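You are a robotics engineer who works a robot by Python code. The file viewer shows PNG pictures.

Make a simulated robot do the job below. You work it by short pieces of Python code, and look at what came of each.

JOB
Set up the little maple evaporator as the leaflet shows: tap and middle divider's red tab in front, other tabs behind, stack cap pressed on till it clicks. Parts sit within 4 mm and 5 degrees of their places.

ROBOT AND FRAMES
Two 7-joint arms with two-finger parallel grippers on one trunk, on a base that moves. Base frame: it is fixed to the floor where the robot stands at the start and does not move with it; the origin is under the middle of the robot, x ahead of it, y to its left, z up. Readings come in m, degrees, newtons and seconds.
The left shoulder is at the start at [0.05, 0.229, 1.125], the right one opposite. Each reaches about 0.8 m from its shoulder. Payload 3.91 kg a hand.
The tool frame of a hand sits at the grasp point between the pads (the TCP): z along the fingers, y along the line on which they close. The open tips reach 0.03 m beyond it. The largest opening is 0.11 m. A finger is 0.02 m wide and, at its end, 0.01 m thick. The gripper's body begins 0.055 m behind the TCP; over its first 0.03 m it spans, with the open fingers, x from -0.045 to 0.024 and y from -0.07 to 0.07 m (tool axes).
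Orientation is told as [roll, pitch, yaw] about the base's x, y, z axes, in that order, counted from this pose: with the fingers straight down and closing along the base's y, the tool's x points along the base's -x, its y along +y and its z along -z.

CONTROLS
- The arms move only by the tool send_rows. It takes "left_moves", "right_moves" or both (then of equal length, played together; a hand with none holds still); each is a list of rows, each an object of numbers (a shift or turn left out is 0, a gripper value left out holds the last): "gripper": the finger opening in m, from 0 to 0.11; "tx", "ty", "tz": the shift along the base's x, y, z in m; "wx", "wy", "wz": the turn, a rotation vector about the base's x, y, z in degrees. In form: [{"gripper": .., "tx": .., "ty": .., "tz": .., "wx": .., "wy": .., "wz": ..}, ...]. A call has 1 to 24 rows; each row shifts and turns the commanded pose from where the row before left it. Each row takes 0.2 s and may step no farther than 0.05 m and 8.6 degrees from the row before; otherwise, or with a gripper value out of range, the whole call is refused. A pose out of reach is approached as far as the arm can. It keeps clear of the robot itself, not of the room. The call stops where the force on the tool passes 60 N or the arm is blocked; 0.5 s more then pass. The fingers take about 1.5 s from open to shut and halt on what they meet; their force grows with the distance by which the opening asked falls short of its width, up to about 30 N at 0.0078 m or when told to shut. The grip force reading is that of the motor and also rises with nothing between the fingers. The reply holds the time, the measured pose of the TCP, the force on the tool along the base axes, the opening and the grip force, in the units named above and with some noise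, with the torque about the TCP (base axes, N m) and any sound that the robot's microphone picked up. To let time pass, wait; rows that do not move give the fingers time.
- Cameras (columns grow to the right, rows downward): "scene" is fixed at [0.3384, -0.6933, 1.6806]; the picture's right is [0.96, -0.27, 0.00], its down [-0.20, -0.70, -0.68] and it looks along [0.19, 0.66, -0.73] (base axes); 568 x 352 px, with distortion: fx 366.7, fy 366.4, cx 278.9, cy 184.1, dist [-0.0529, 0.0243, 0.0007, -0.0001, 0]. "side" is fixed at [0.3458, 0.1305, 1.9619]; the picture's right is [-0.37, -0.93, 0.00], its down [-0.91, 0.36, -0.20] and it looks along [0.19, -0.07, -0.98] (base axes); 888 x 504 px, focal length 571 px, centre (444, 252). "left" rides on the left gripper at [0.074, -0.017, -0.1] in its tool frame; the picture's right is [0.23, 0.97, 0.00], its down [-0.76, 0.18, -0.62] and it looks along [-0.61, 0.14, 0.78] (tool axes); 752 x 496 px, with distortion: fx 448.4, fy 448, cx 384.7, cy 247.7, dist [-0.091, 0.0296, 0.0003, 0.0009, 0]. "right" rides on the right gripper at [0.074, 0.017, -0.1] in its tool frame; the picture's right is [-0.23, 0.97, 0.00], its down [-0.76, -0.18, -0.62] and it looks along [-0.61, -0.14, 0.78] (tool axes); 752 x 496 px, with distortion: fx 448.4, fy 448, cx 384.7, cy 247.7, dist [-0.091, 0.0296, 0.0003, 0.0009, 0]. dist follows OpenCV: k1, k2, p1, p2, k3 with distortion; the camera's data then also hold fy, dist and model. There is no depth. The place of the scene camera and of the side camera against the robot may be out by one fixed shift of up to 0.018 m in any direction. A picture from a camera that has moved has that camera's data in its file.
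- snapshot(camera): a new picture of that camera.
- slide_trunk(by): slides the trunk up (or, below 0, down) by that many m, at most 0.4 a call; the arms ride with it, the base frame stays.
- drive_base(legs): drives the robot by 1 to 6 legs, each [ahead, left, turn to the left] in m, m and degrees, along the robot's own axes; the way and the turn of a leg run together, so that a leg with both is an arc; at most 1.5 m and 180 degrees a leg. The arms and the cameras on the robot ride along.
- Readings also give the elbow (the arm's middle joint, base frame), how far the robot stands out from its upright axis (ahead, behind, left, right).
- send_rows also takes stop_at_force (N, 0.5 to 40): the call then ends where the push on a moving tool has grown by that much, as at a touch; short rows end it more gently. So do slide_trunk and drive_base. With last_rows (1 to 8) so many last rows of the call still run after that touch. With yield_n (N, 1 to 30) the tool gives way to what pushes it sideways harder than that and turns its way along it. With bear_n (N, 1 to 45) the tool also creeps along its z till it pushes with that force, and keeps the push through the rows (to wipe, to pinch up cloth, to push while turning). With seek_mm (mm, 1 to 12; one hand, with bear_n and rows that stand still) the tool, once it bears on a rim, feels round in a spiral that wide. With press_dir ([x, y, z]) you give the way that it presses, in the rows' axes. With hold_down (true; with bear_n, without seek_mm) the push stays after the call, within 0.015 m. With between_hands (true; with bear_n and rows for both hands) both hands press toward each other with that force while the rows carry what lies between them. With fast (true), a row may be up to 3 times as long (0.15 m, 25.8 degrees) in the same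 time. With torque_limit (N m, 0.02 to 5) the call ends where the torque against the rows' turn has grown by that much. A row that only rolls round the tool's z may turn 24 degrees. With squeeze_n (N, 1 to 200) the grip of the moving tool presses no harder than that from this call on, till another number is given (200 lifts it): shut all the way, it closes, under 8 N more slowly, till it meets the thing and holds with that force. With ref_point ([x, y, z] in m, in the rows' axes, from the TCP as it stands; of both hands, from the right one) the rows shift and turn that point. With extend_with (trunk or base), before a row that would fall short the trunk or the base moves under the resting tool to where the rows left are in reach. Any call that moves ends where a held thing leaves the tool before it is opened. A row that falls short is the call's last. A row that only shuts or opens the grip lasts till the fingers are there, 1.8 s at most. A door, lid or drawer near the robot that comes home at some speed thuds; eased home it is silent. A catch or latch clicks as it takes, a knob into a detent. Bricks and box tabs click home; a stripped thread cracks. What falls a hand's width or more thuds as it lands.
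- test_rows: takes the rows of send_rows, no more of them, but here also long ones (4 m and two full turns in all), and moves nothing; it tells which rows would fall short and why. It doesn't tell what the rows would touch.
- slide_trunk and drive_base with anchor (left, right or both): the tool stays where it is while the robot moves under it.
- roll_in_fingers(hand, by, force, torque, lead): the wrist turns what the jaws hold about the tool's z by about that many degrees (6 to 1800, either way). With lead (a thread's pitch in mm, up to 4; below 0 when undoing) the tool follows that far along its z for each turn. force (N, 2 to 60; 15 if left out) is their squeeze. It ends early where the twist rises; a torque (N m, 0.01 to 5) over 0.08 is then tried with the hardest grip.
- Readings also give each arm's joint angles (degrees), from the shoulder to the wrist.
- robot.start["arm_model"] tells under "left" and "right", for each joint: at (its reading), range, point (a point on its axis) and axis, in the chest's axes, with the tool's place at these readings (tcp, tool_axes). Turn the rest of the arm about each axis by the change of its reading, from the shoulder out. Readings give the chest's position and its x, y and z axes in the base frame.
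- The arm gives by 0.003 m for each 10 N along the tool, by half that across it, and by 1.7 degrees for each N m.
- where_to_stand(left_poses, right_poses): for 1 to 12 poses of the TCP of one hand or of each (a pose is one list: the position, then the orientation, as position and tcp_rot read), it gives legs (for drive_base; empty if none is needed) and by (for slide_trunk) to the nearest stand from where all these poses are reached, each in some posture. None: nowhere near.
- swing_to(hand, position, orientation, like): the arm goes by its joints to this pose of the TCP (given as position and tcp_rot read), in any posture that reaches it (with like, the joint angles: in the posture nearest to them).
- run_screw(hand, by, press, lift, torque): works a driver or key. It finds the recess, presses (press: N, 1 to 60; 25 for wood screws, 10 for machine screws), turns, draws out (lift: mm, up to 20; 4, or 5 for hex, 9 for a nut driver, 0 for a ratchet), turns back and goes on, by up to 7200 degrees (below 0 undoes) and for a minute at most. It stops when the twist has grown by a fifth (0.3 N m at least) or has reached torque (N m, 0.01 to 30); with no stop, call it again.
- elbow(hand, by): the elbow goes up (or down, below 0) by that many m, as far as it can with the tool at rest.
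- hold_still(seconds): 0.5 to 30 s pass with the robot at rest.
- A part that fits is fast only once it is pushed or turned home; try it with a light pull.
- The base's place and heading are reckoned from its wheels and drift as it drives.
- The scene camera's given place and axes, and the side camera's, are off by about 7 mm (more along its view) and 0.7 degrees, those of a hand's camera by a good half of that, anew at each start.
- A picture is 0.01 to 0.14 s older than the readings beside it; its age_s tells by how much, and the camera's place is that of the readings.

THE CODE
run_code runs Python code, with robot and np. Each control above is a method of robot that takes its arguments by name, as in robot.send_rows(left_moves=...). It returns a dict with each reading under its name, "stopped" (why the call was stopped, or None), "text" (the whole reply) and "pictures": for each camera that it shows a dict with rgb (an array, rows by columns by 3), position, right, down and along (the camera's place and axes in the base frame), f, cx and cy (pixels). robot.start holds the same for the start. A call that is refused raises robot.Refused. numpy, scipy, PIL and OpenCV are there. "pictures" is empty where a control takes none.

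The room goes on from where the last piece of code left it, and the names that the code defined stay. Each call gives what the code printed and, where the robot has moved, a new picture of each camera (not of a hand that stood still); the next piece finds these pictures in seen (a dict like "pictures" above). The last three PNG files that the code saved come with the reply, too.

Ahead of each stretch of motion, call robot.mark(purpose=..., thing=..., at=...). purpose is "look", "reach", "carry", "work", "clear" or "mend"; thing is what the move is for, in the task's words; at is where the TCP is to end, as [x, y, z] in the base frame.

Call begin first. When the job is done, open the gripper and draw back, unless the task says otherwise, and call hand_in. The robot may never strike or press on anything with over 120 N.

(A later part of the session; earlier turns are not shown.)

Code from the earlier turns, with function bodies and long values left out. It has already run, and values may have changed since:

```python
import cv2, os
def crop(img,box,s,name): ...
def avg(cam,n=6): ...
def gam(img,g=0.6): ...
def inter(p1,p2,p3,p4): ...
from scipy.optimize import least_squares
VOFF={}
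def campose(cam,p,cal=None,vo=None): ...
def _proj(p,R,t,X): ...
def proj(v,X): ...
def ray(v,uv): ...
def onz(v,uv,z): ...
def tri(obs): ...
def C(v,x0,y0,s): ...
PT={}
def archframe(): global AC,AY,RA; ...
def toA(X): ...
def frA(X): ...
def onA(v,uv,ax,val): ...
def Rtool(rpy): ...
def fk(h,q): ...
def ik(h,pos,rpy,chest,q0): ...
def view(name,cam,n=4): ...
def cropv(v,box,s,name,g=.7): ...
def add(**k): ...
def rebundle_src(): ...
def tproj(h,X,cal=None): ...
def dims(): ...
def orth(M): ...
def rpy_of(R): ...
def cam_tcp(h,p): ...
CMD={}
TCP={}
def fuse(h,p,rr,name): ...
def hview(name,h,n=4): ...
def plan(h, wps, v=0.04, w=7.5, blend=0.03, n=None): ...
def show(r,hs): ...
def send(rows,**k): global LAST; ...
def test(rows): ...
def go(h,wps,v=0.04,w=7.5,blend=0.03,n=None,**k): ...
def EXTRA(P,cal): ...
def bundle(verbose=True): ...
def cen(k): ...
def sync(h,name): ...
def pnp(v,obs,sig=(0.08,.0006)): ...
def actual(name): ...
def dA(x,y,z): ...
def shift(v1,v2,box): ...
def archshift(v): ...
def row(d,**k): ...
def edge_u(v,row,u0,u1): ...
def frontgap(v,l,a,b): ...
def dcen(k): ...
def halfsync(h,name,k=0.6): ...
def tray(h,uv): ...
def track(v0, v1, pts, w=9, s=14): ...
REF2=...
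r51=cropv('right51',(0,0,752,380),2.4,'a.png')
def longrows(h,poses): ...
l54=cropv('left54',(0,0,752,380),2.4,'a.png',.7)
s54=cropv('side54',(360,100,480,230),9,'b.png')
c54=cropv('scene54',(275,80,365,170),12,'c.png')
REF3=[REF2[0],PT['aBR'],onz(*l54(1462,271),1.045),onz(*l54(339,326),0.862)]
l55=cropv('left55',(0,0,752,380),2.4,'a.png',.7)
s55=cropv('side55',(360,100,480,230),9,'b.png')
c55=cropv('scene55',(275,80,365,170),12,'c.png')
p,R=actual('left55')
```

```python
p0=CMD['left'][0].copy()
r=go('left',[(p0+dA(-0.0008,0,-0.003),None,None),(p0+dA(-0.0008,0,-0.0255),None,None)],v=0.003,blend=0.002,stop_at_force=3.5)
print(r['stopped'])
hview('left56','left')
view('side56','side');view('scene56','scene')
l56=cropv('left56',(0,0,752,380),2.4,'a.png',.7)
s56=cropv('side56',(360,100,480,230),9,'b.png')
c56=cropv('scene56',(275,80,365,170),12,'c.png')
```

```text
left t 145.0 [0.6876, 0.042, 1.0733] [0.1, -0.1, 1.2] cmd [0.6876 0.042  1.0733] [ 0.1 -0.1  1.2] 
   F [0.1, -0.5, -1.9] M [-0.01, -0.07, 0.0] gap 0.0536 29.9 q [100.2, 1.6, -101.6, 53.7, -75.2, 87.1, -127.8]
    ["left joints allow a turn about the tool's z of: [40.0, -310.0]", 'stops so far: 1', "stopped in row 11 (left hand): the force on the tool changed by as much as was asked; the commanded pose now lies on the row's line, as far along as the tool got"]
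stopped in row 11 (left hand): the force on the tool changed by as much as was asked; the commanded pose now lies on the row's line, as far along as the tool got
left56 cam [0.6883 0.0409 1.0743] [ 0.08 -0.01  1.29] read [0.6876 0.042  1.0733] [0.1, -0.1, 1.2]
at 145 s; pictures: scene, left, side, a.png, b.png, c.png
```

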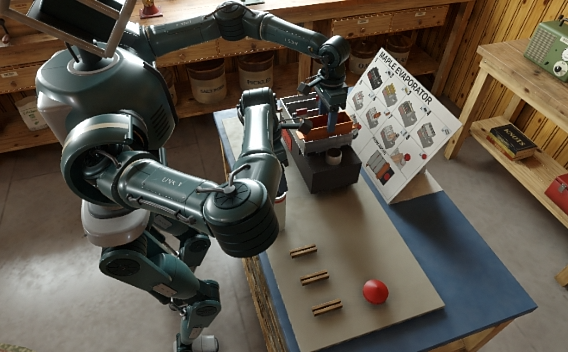

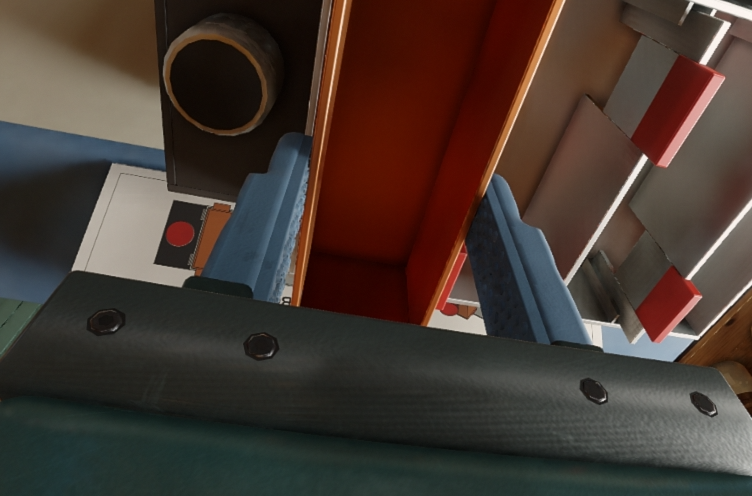

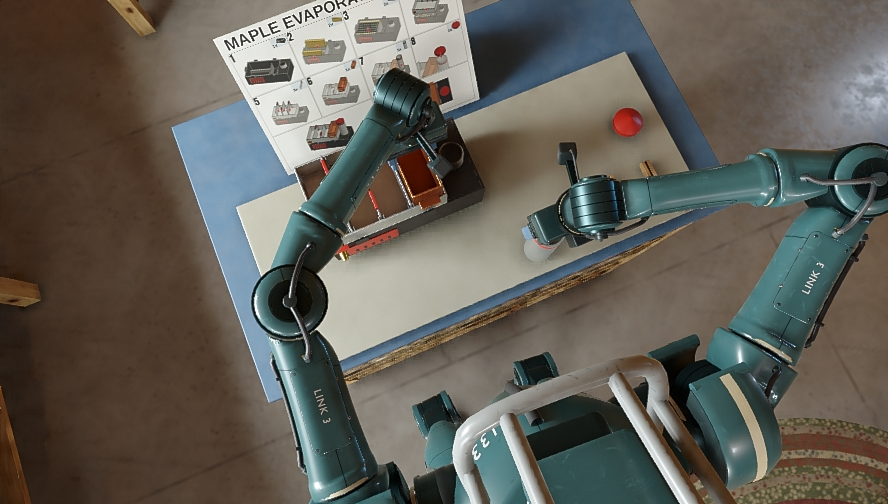

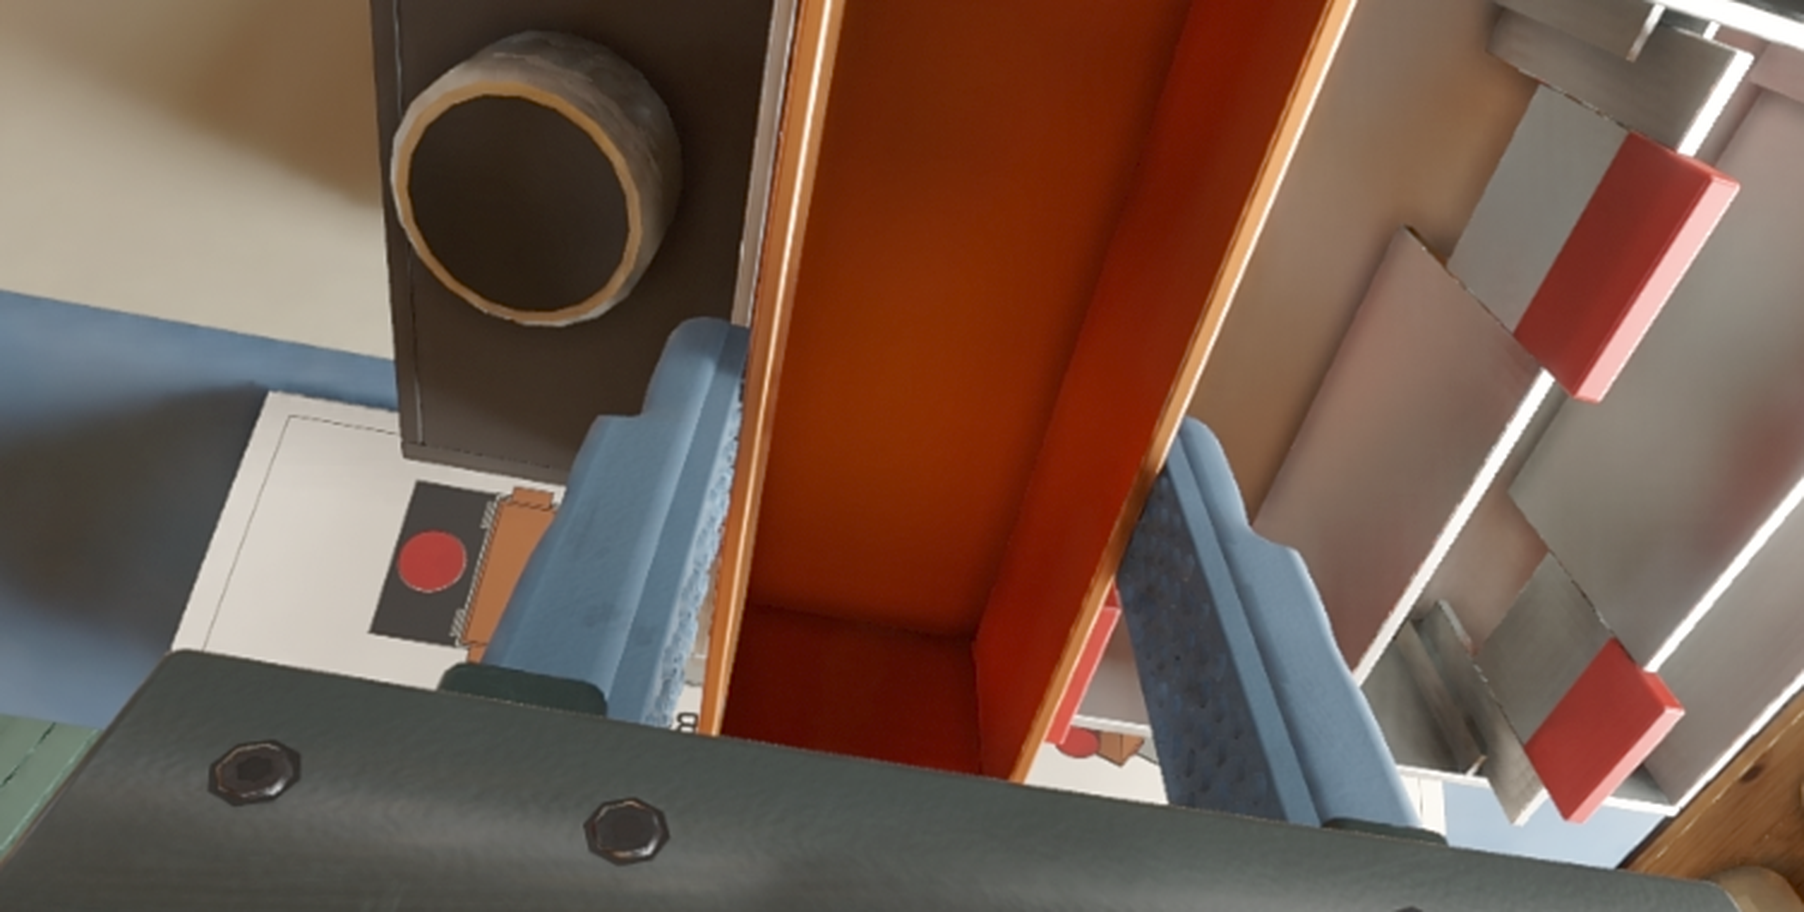

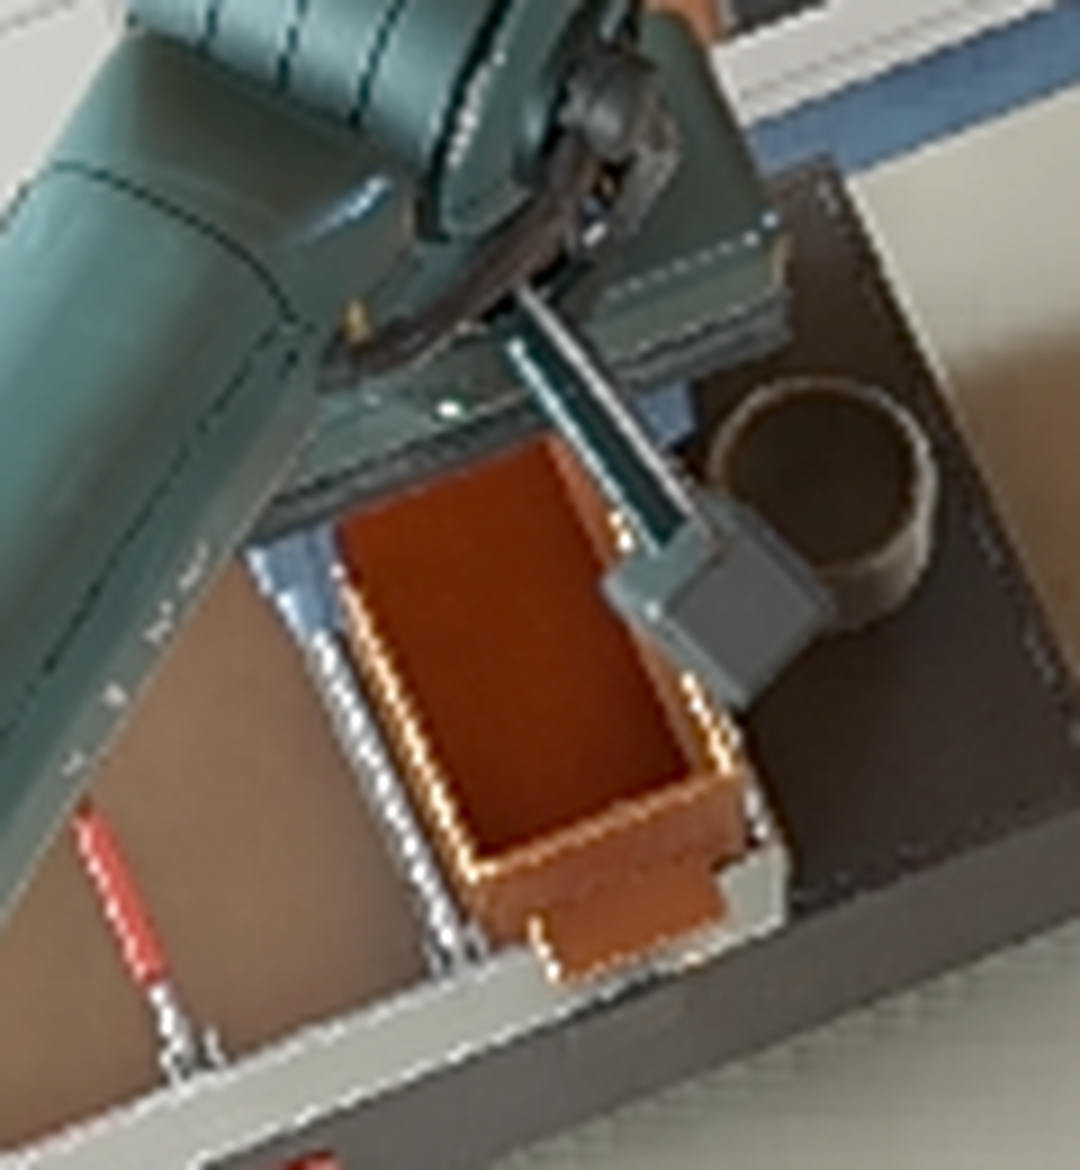

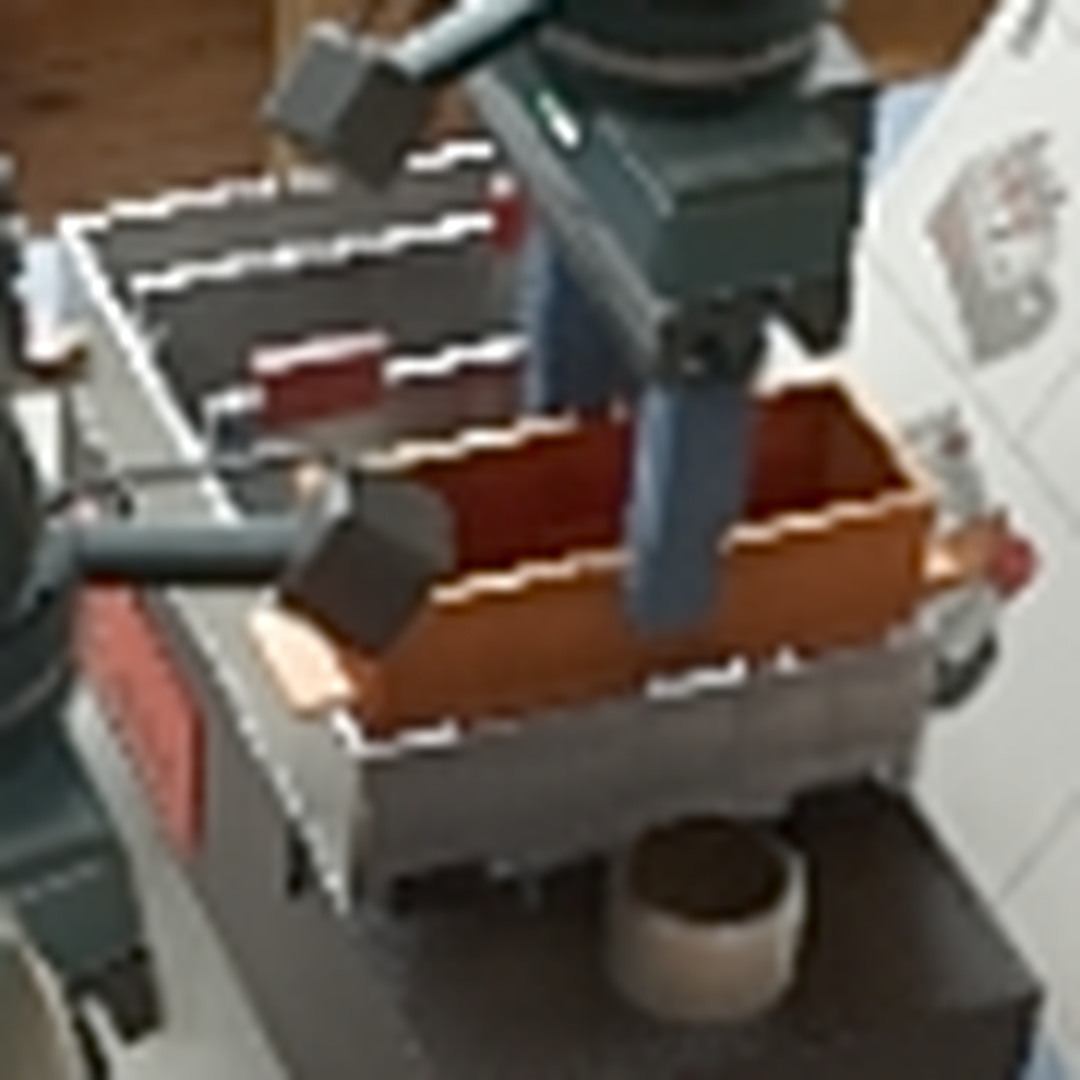

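```python
pnp('left56',[(REF2[0],l56(1672,806)),('aBR',l56(404,458)),(REF3[3],l56(270,392))],sig=(0.1,0.001));p,R=actual('left56');print(toA(p),rpy_of(R))
z56=cropv('left56',(140,185,250,285),12,'a.png',1)
z0=cropv('side0',(390,70,460,130),18,'b.png',1)
```

```text
pnp [ 0.09  0.03 -0.13] [-0.5 -0.2  0.2] [-0.1  0.6  0.1 -0.6 -0.1 -0. ]
[ 0.0014 -0.0433  1.0741] [ 0.1758 -0.0268  1.1214]
at 145 s; pictures: a.png, b.png
```

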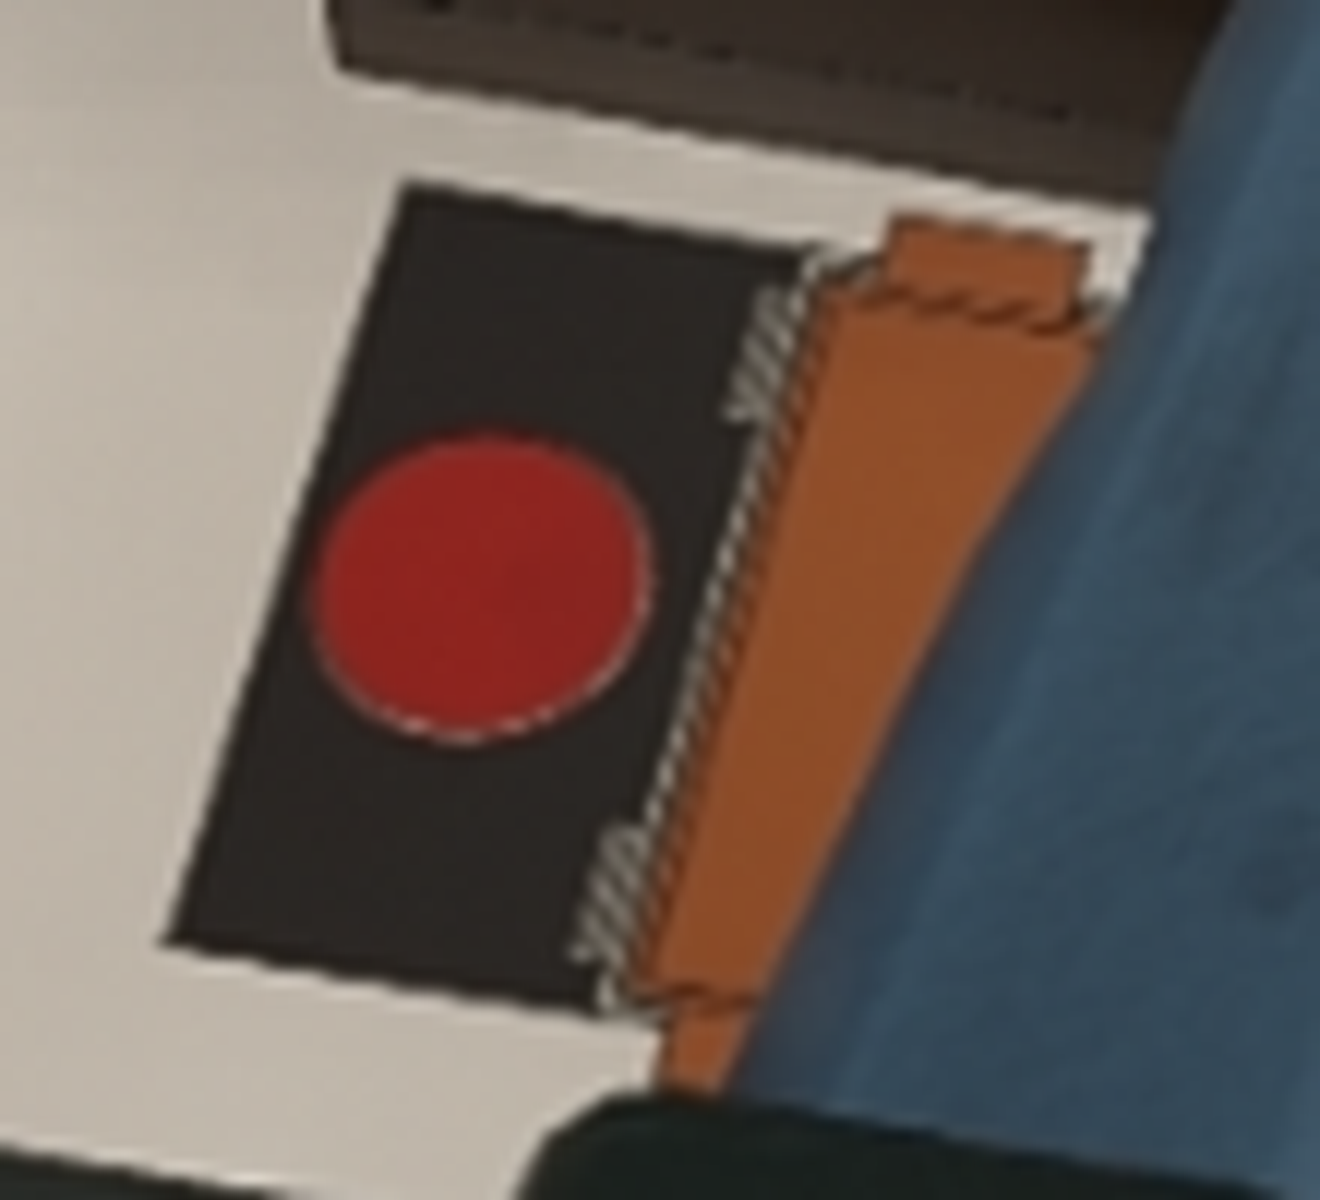

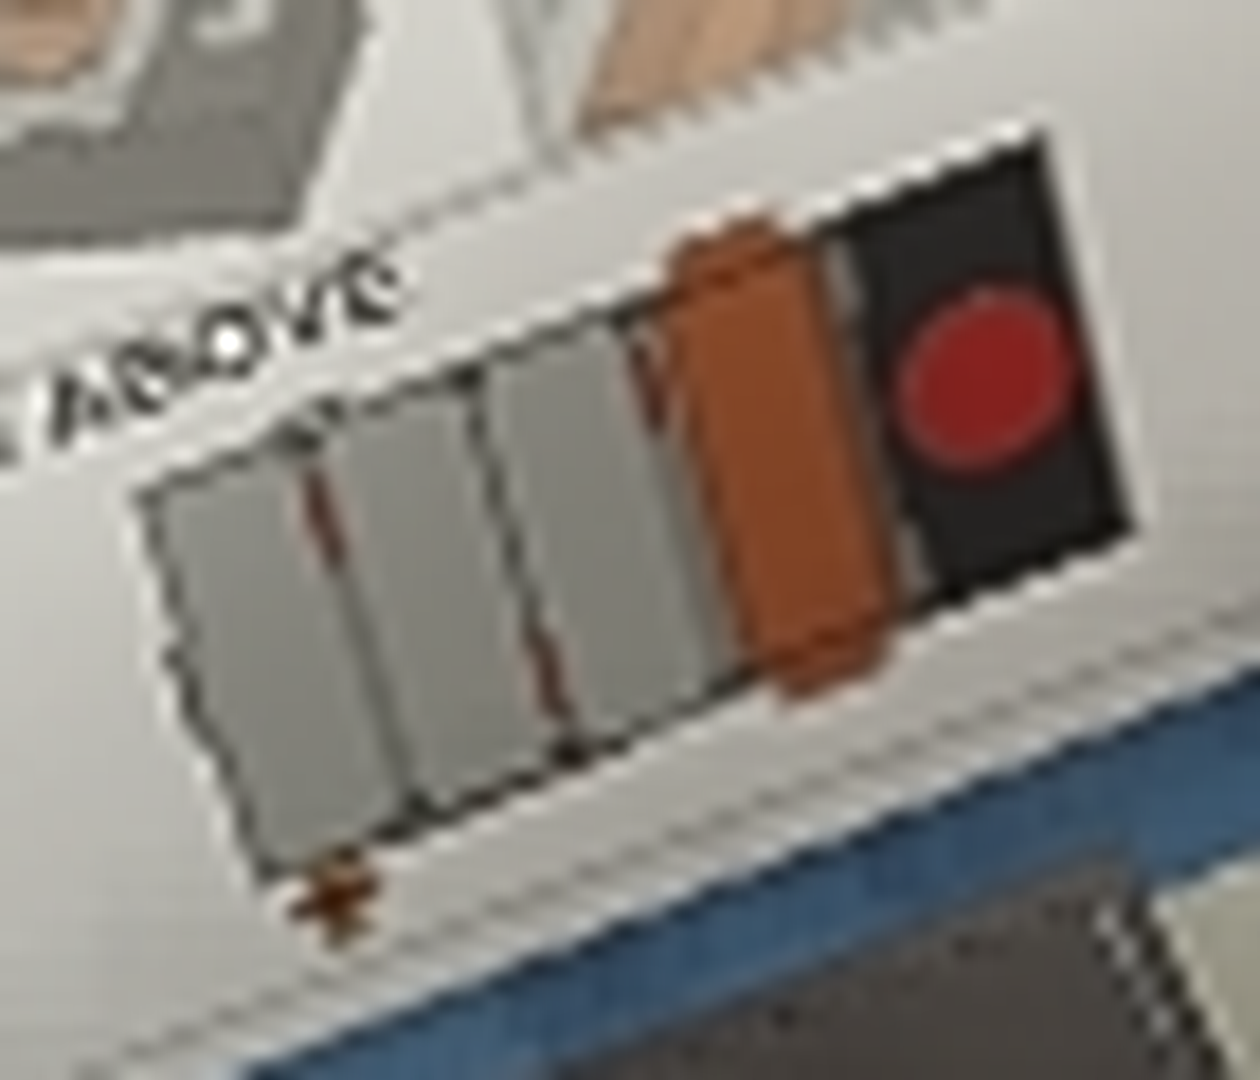

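```python
H=cv2.getPerspectiveTransform(np.float32([[133,490],[1043,130],[1140,530],[258,885]]),np.float32([[.074,.1495],[.074,-.1495],[-.074,-.1495],[-.074,.1495]]))
def hh(H,*uv): 
    q=H@np.r_[uv,1];return (q[:2]/q[2]).round(4)
for n,u in dict(cap=(985,378),lugB=(722,232),lugF=(838,682),tab3=(648,385),tab2=(550,675),tab1=(322,520)).items(): print(n,hh(H,*u))
# in the hand view: on the leaflet's plane, scaled by the arch's depth
t,d=ray(*z56(403,178));nrm=np.array([-(1.125-.86),0,.14]);nrm/=np.linalg.norm(nrm);P0=REF3[3]
def onL(*uv):
    t,d=ray(*z56(*uv));return t+d*((P0-t)@nrm)/(d@nrm)
A0=onL(403,178);B0=onL(163,943);ex=(B0-A0);sc=.148/np.linalg.norm(ex);ex/=np.linalg.norm(ex);ey=onL(805,249)-A0;ey/=np.linalg.norm(ey);print(ex@ey)
for n,u in dict(cap=(480,585),capR=(308,575),capL=(648,600),lugR=(895,213),lugL=(1090,243),panO=(803,249),preR=(815,290)).items():
    q=np.linalg.lstsq(np.c_[ex,ey],onL(*u)-A0,rcond=None)[0]*sc+[-.074,-.1495];print(n,q)
```

```text
cap [-0.0008 -0.1131]
lugB [ 0.0821 -0.0451]
lugF [-0.0845 -0.0437]
tab3 [ 0.0416 -0.0106]
tab2 [-0.0424  0.0433]
tab1 [0.0398 0.0973]
0.004908025735698176
cap [ 0.0006 -0.1159]
capR [ 0.0042 -0.1445]
capL [-0.0019 -0.0876]
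lugR [-0.0843 -0.0644]
lugL [-0.0852 -0.0294]
panO [-0.0739 -0.0783]
preR [-0.0663 -0.0743]
at 145 s; pictures: none, as the robot has not moved
```

```python
send({'left':[row(dA(-0.0002,-0.0012,-0.0002)),row([0,0,-0.0005])]})
robot.mark(purpose="clear",thing="preheater",at=[0.52,0.36,1.15])
send({'left':[{'gripper':0.07}]})
p0=CMD['left'][0].copy()
go('left',[(p0+[0,0,0.08],None,None),([0.52,0.36,1.15],[0,0,15],None)],v=0.04,blend=0.025)
view('side57','side');view('scene57','scene')
s57=cropv('side57',(280,100,500,270),7,'a.png')
c57=cropv('scene57',(275,80,365,170),12,'b.png')
hview('right57','right')
r57=cropv('right57',(320,40,480,220),7,'c.png',1)
```

```text
left t 145.6 [0.6866, 0.039, 1.0746] [0.1, -0.1, 1.3] cmd [0.6874 0.0408 1.0726] [ 0.1 -0.1  1.2] 
   F [-0.1, 0.1, -1.3] M [0.03, -0.05, 0.03] gap 0.0536 29.7 q [100.2, 1.2, -101.6, 53.5, -75.2, 87.1, -127.7]
    ["left joints allow a turn about the tool's z of: [40.0, -310.0]", 'stops so far: 1']
left t 146.4 [0.6866, 0.0389, 1.0746] [0.1, -0.2, 1.3] cmd [0.6874 0.0408 1.0726] [ 0.1 -0.1  1.2] 
   F [0.1, -0.3, -0.7] M [0.0, -0.01, 0.02] gap 0.0693 0.0 q [100.2, 1.2, -101.6, 53.5, -75.3, 87.1, -127.6]
    ['left_mean force: [0.01, 0.05, -0.02]', 'right_mean force: [-0.2, 0.06, 0.01]', "left joints allow a turn about the tool's z of: [40.0, -310.0]", 'stops so far: 1']
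left t 149.9 [0.5204, 0.359, 1.1504] [-0.2, 0.1, 15.0] cmd [0.52 0.36 1.15] [ 0.  0. 15.] 
   F [-0.8, 1.1, -0.7] M [-0.05, -0.01, -0.02] gap 0.0693 0.1 q [116.7, 68.2, -99.3, 112.5, -74.7, 100.5, -119.9]
    ["left joints allow a turn about the tool's z of: [50.0, -290.0]", 'stops so far: 1']
right57 cam [ 0.4923 -0.1311  1.0842] [  -0.07    9.91 -177.94] read [ 0.4908 -0.131   1.0848] [-0.1, 9.8, -178.0]
at 150 s; pictures: scene, left, side, a.png, b.png, c.png
```

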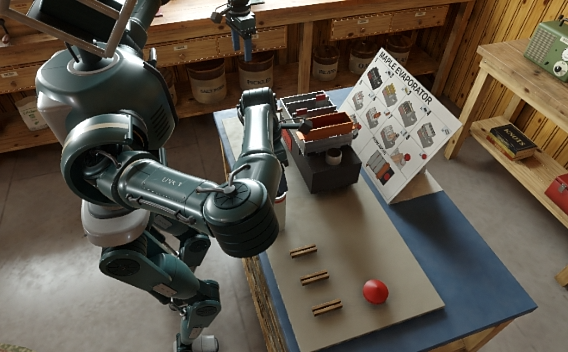

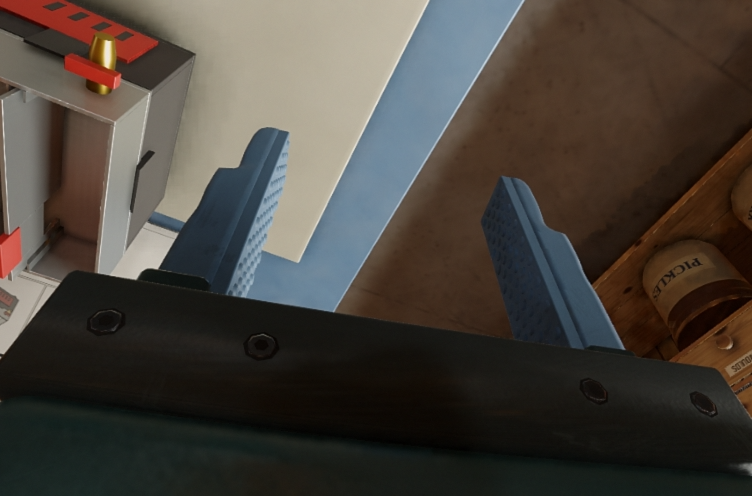

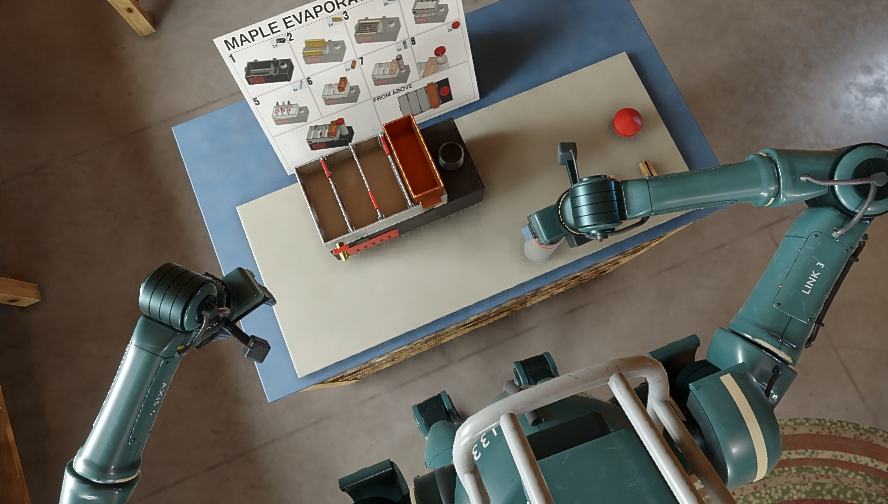

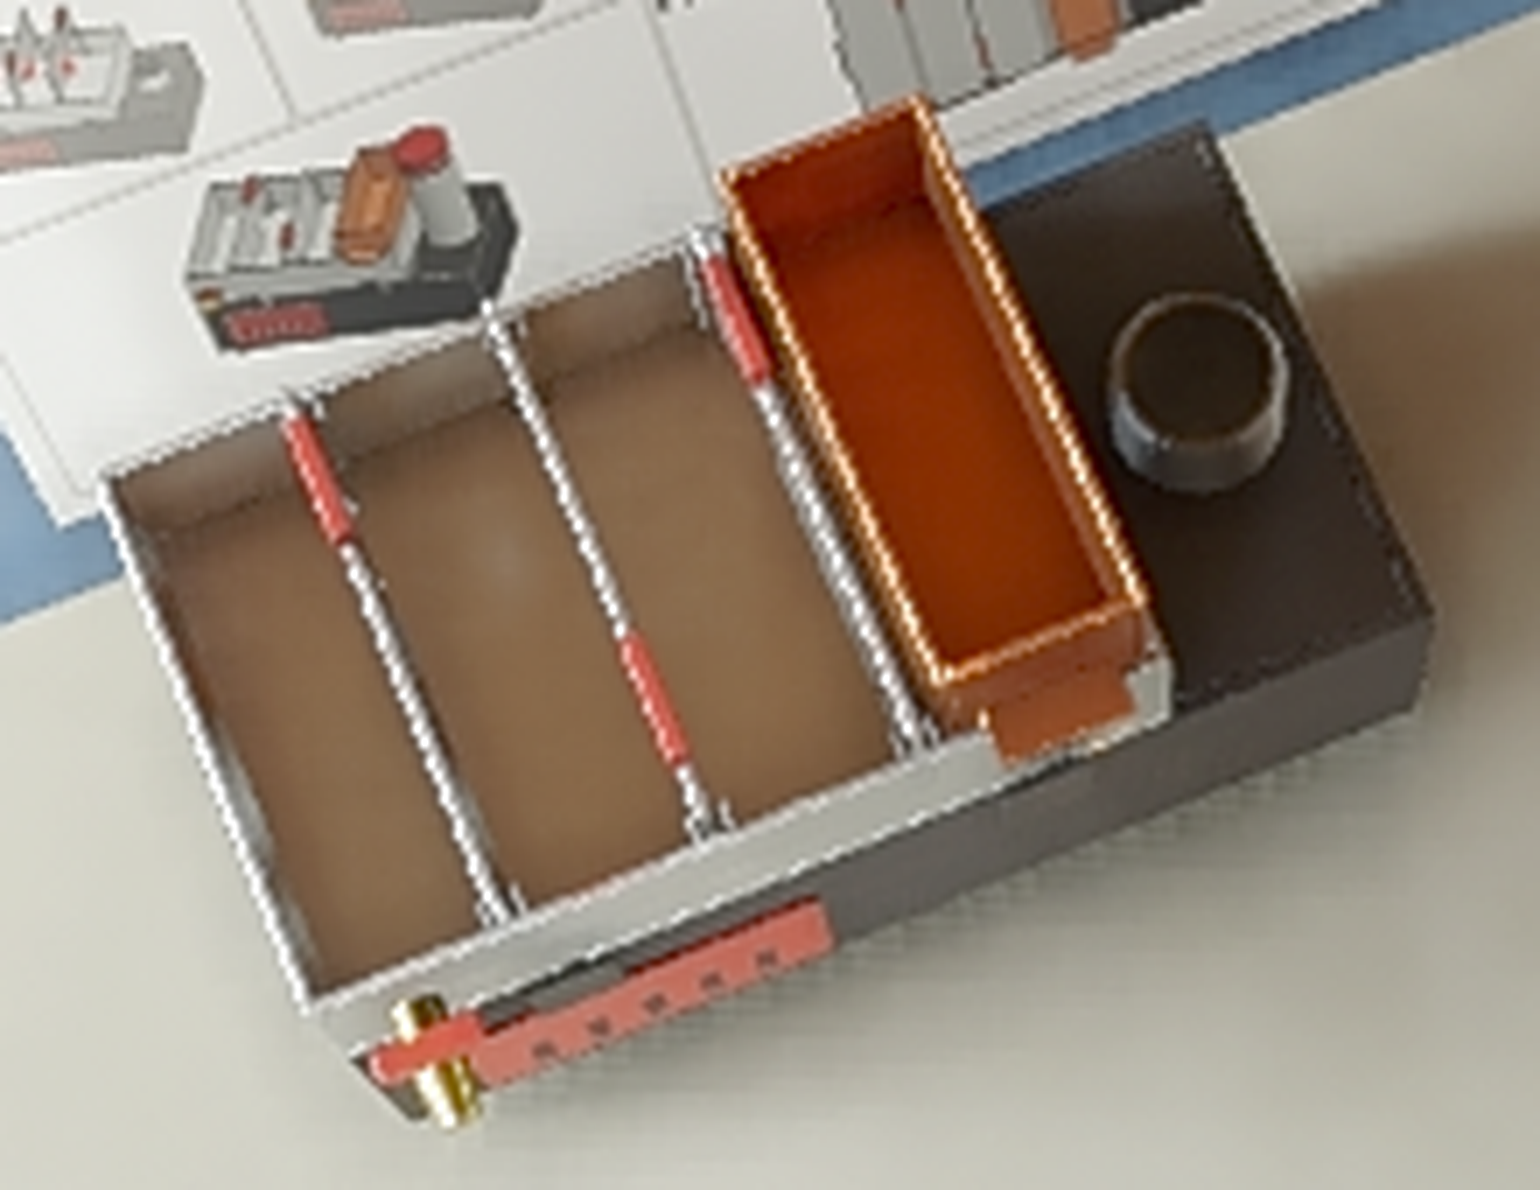

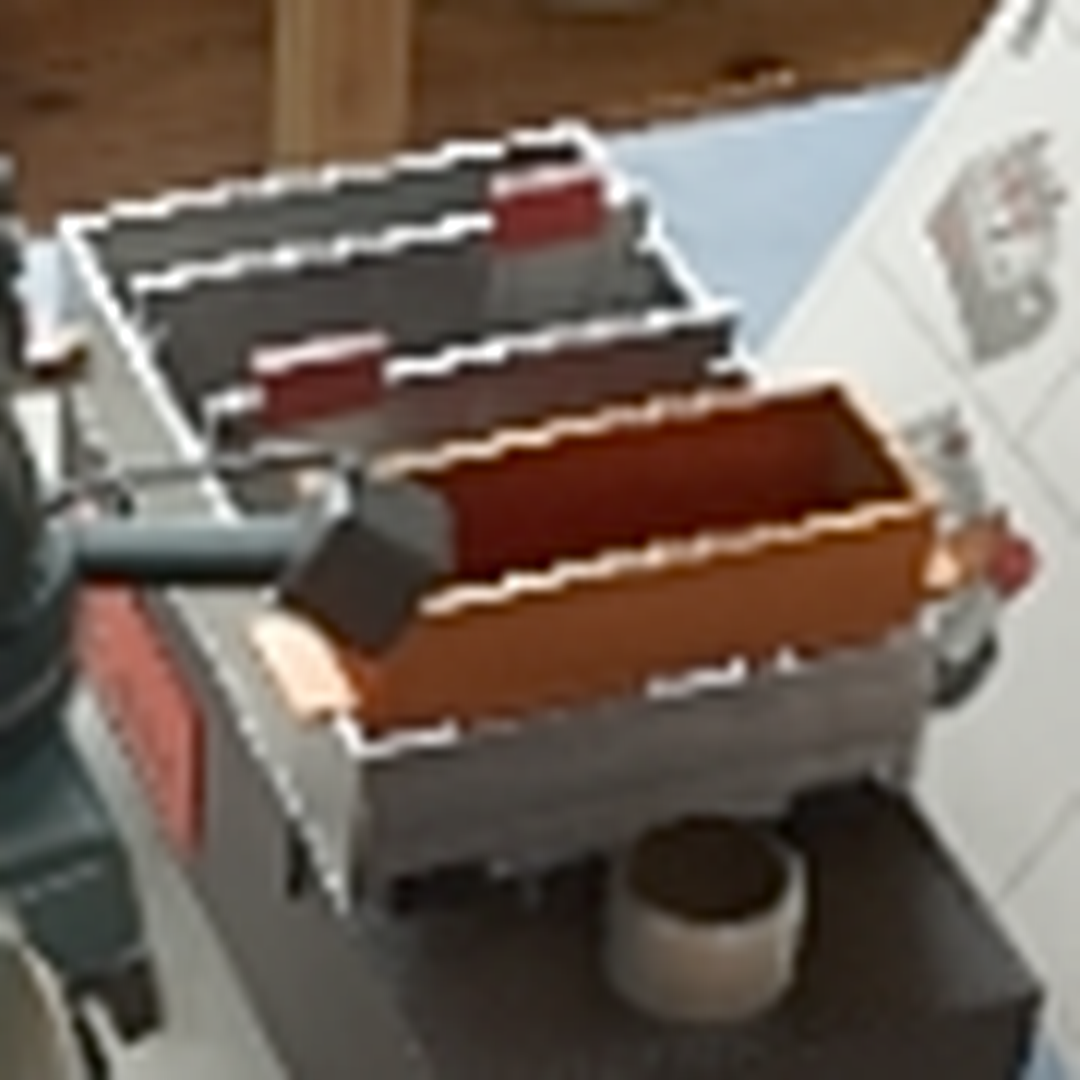

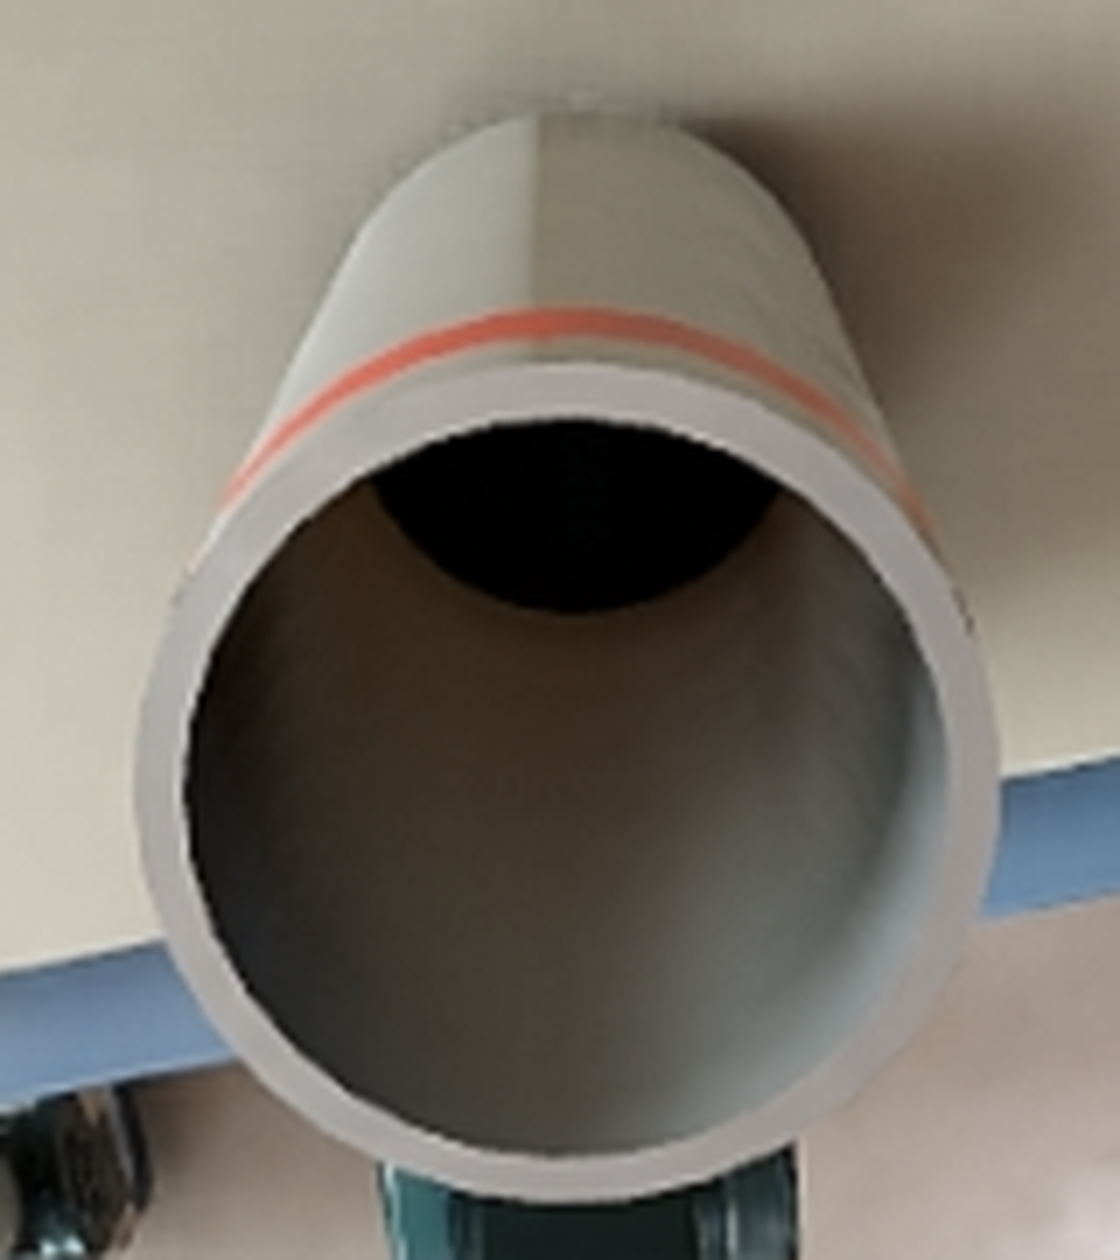

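```python
pc=[toA(onz(*s57(*u),1.057)) for u in[(722,176),(922,93),(1148,600),(938,688)]];print('preheater',np.mean(pc,0),np.round(pc,4))
def circ(obs,z):
    P=np.array([onz(v,uv,z)[:2] for v,uv in obs]);c=P.mean(0)
    s=least_squares(lambda x:np.linalg.norm(P-x[:2],axis=1)-x[2],np.r_[c,.025],x_scale=1e-3);return s.x,(s.fun*1e3).round(1)
to=[r57(*u) for u in[(570,362),(350,423),(200,565),(134,780),(190,985),(385,1163),(570,1202),(795,1143),(978,918),(1001,790),(935,565),(780,415)]]
ti=[r57(*u) for u in[(570,418),(370,472),(230,610),(184,790),(245,980),(400,1120),(570,1155),(780,1095),(950,790),(785,482)]]
bo=[r57(*u) for u in[(360,208),(430,150),(535,112),(680,123),(750,165),(810,230)]]
bi=[r57(*u) for u in[(368,480),(440,570),(575,612),(710,568),(782,485)]]
for z in(1.004,1.007,1.01): print(z,circ(to,z),circ(ti,z))
print('bottom',circ(bo,.871),circ(bi,.871))
def f(x):
    cx,cy,ro,ri,zt=x;r=[]
    for o,z,rr in[(to,zt,ro),(ti,zt,ri),(bo,.871,ro),(bi,.871,ri)]:
        r+=[np.linalg.norm(onz(v,uv,z)[:2]-[cx,cy])-rr for v,uv in o]
    return np.array(r)*1e3
s=least_squares(f,[.491,-.132,.027,.023,1.009],x_scale=1e-3);print(s.x,s.fun.round(1))
k50=cropv('right50',(590,70,752,215),7,'a.png',.6)
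k56=cropv('left56',(155,5,295,145),8,'b.png',.6)
cropv('side51',(515,205,580,270),14,'c.png',1)
```

```text
preheater [ 0.0011 -0.0454  1.057 ] [[ 0.0703 -0.0194  1.057 ]
 [ 0.0712 -0.0719  1.057 ]
 [-0.0683 -0.0719  1.057 ]
 [-0.0689 -0.0182  1.057 ]]
1.004 (array([ 0.4882, -0.1333,  0.027 ]), array([ 0.1, -0. , -0. ,  0.1, -0.1, -0. , -0. ,  0.2, -0. , -0. , -0.2,  0.1])) (array([ 0.4884, -0.1334,  0.0238]), array([-0.1, -0.1,  0.1,  0.1, -0.2,  0.1, -0.1,  0.1,  0. , -0. ]))
1.007 (array([ 0.4891, -0.1335,  0.0266]), array([ 0.1, -0. , -0. ,  0.1, -0.1, -0. , -0. ,  0.2, -0. , -0. , -0.2,  0.1])) (array([ 0.4893, -0.1335,  0.0234]), array([-0.1, -0.1,  0.1,  0.1, -0.2,  0.1, -0.1,  0.1,  0. , -0. ]))
1.01 (array([ 0.49  , -0.1337,  0.0261]), array([ 0.1, -0. , -0. ,  0.1, -0.1, -0. , -0. ,  0.2, -0. , -0. , -0.2,  0.1])) (array([ 0.4902, -0.1337,  0.0231]), array([-0.1, -0.1,  0.1,  0.1, -0.2,  0.1, -0.1,  0.1,  0. , -0. ]))
bottom (array([ 0.4883, -0.1333,  0.0285]), array([ 0.1, -0.1, -0.2,  0.2,  0. , -0.1])) (array([ 0.4906, -0.1337,  0.0231]), array([-0.1,  0.1, -0.1, -0. ,  0. ]))
[ 0.4905 -0.1338  0.0262  0.023   1.011 ] [-0.3 -0.4 -0.4 -0.2 -0.3 -0.1 -0.1  0.1 -0.2 -0.3 -0.5 -0.3 -0.2 -0.1  0.1  0.  -0.2  0.  -0.1  0.1 -0.1 -0.1  1.   0.3 -0.1  0.3  0.4  0.8  0.1
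  0.3  0.   0.   0.1]
at 150 s; pictures: a.png, b.png, c.png
```

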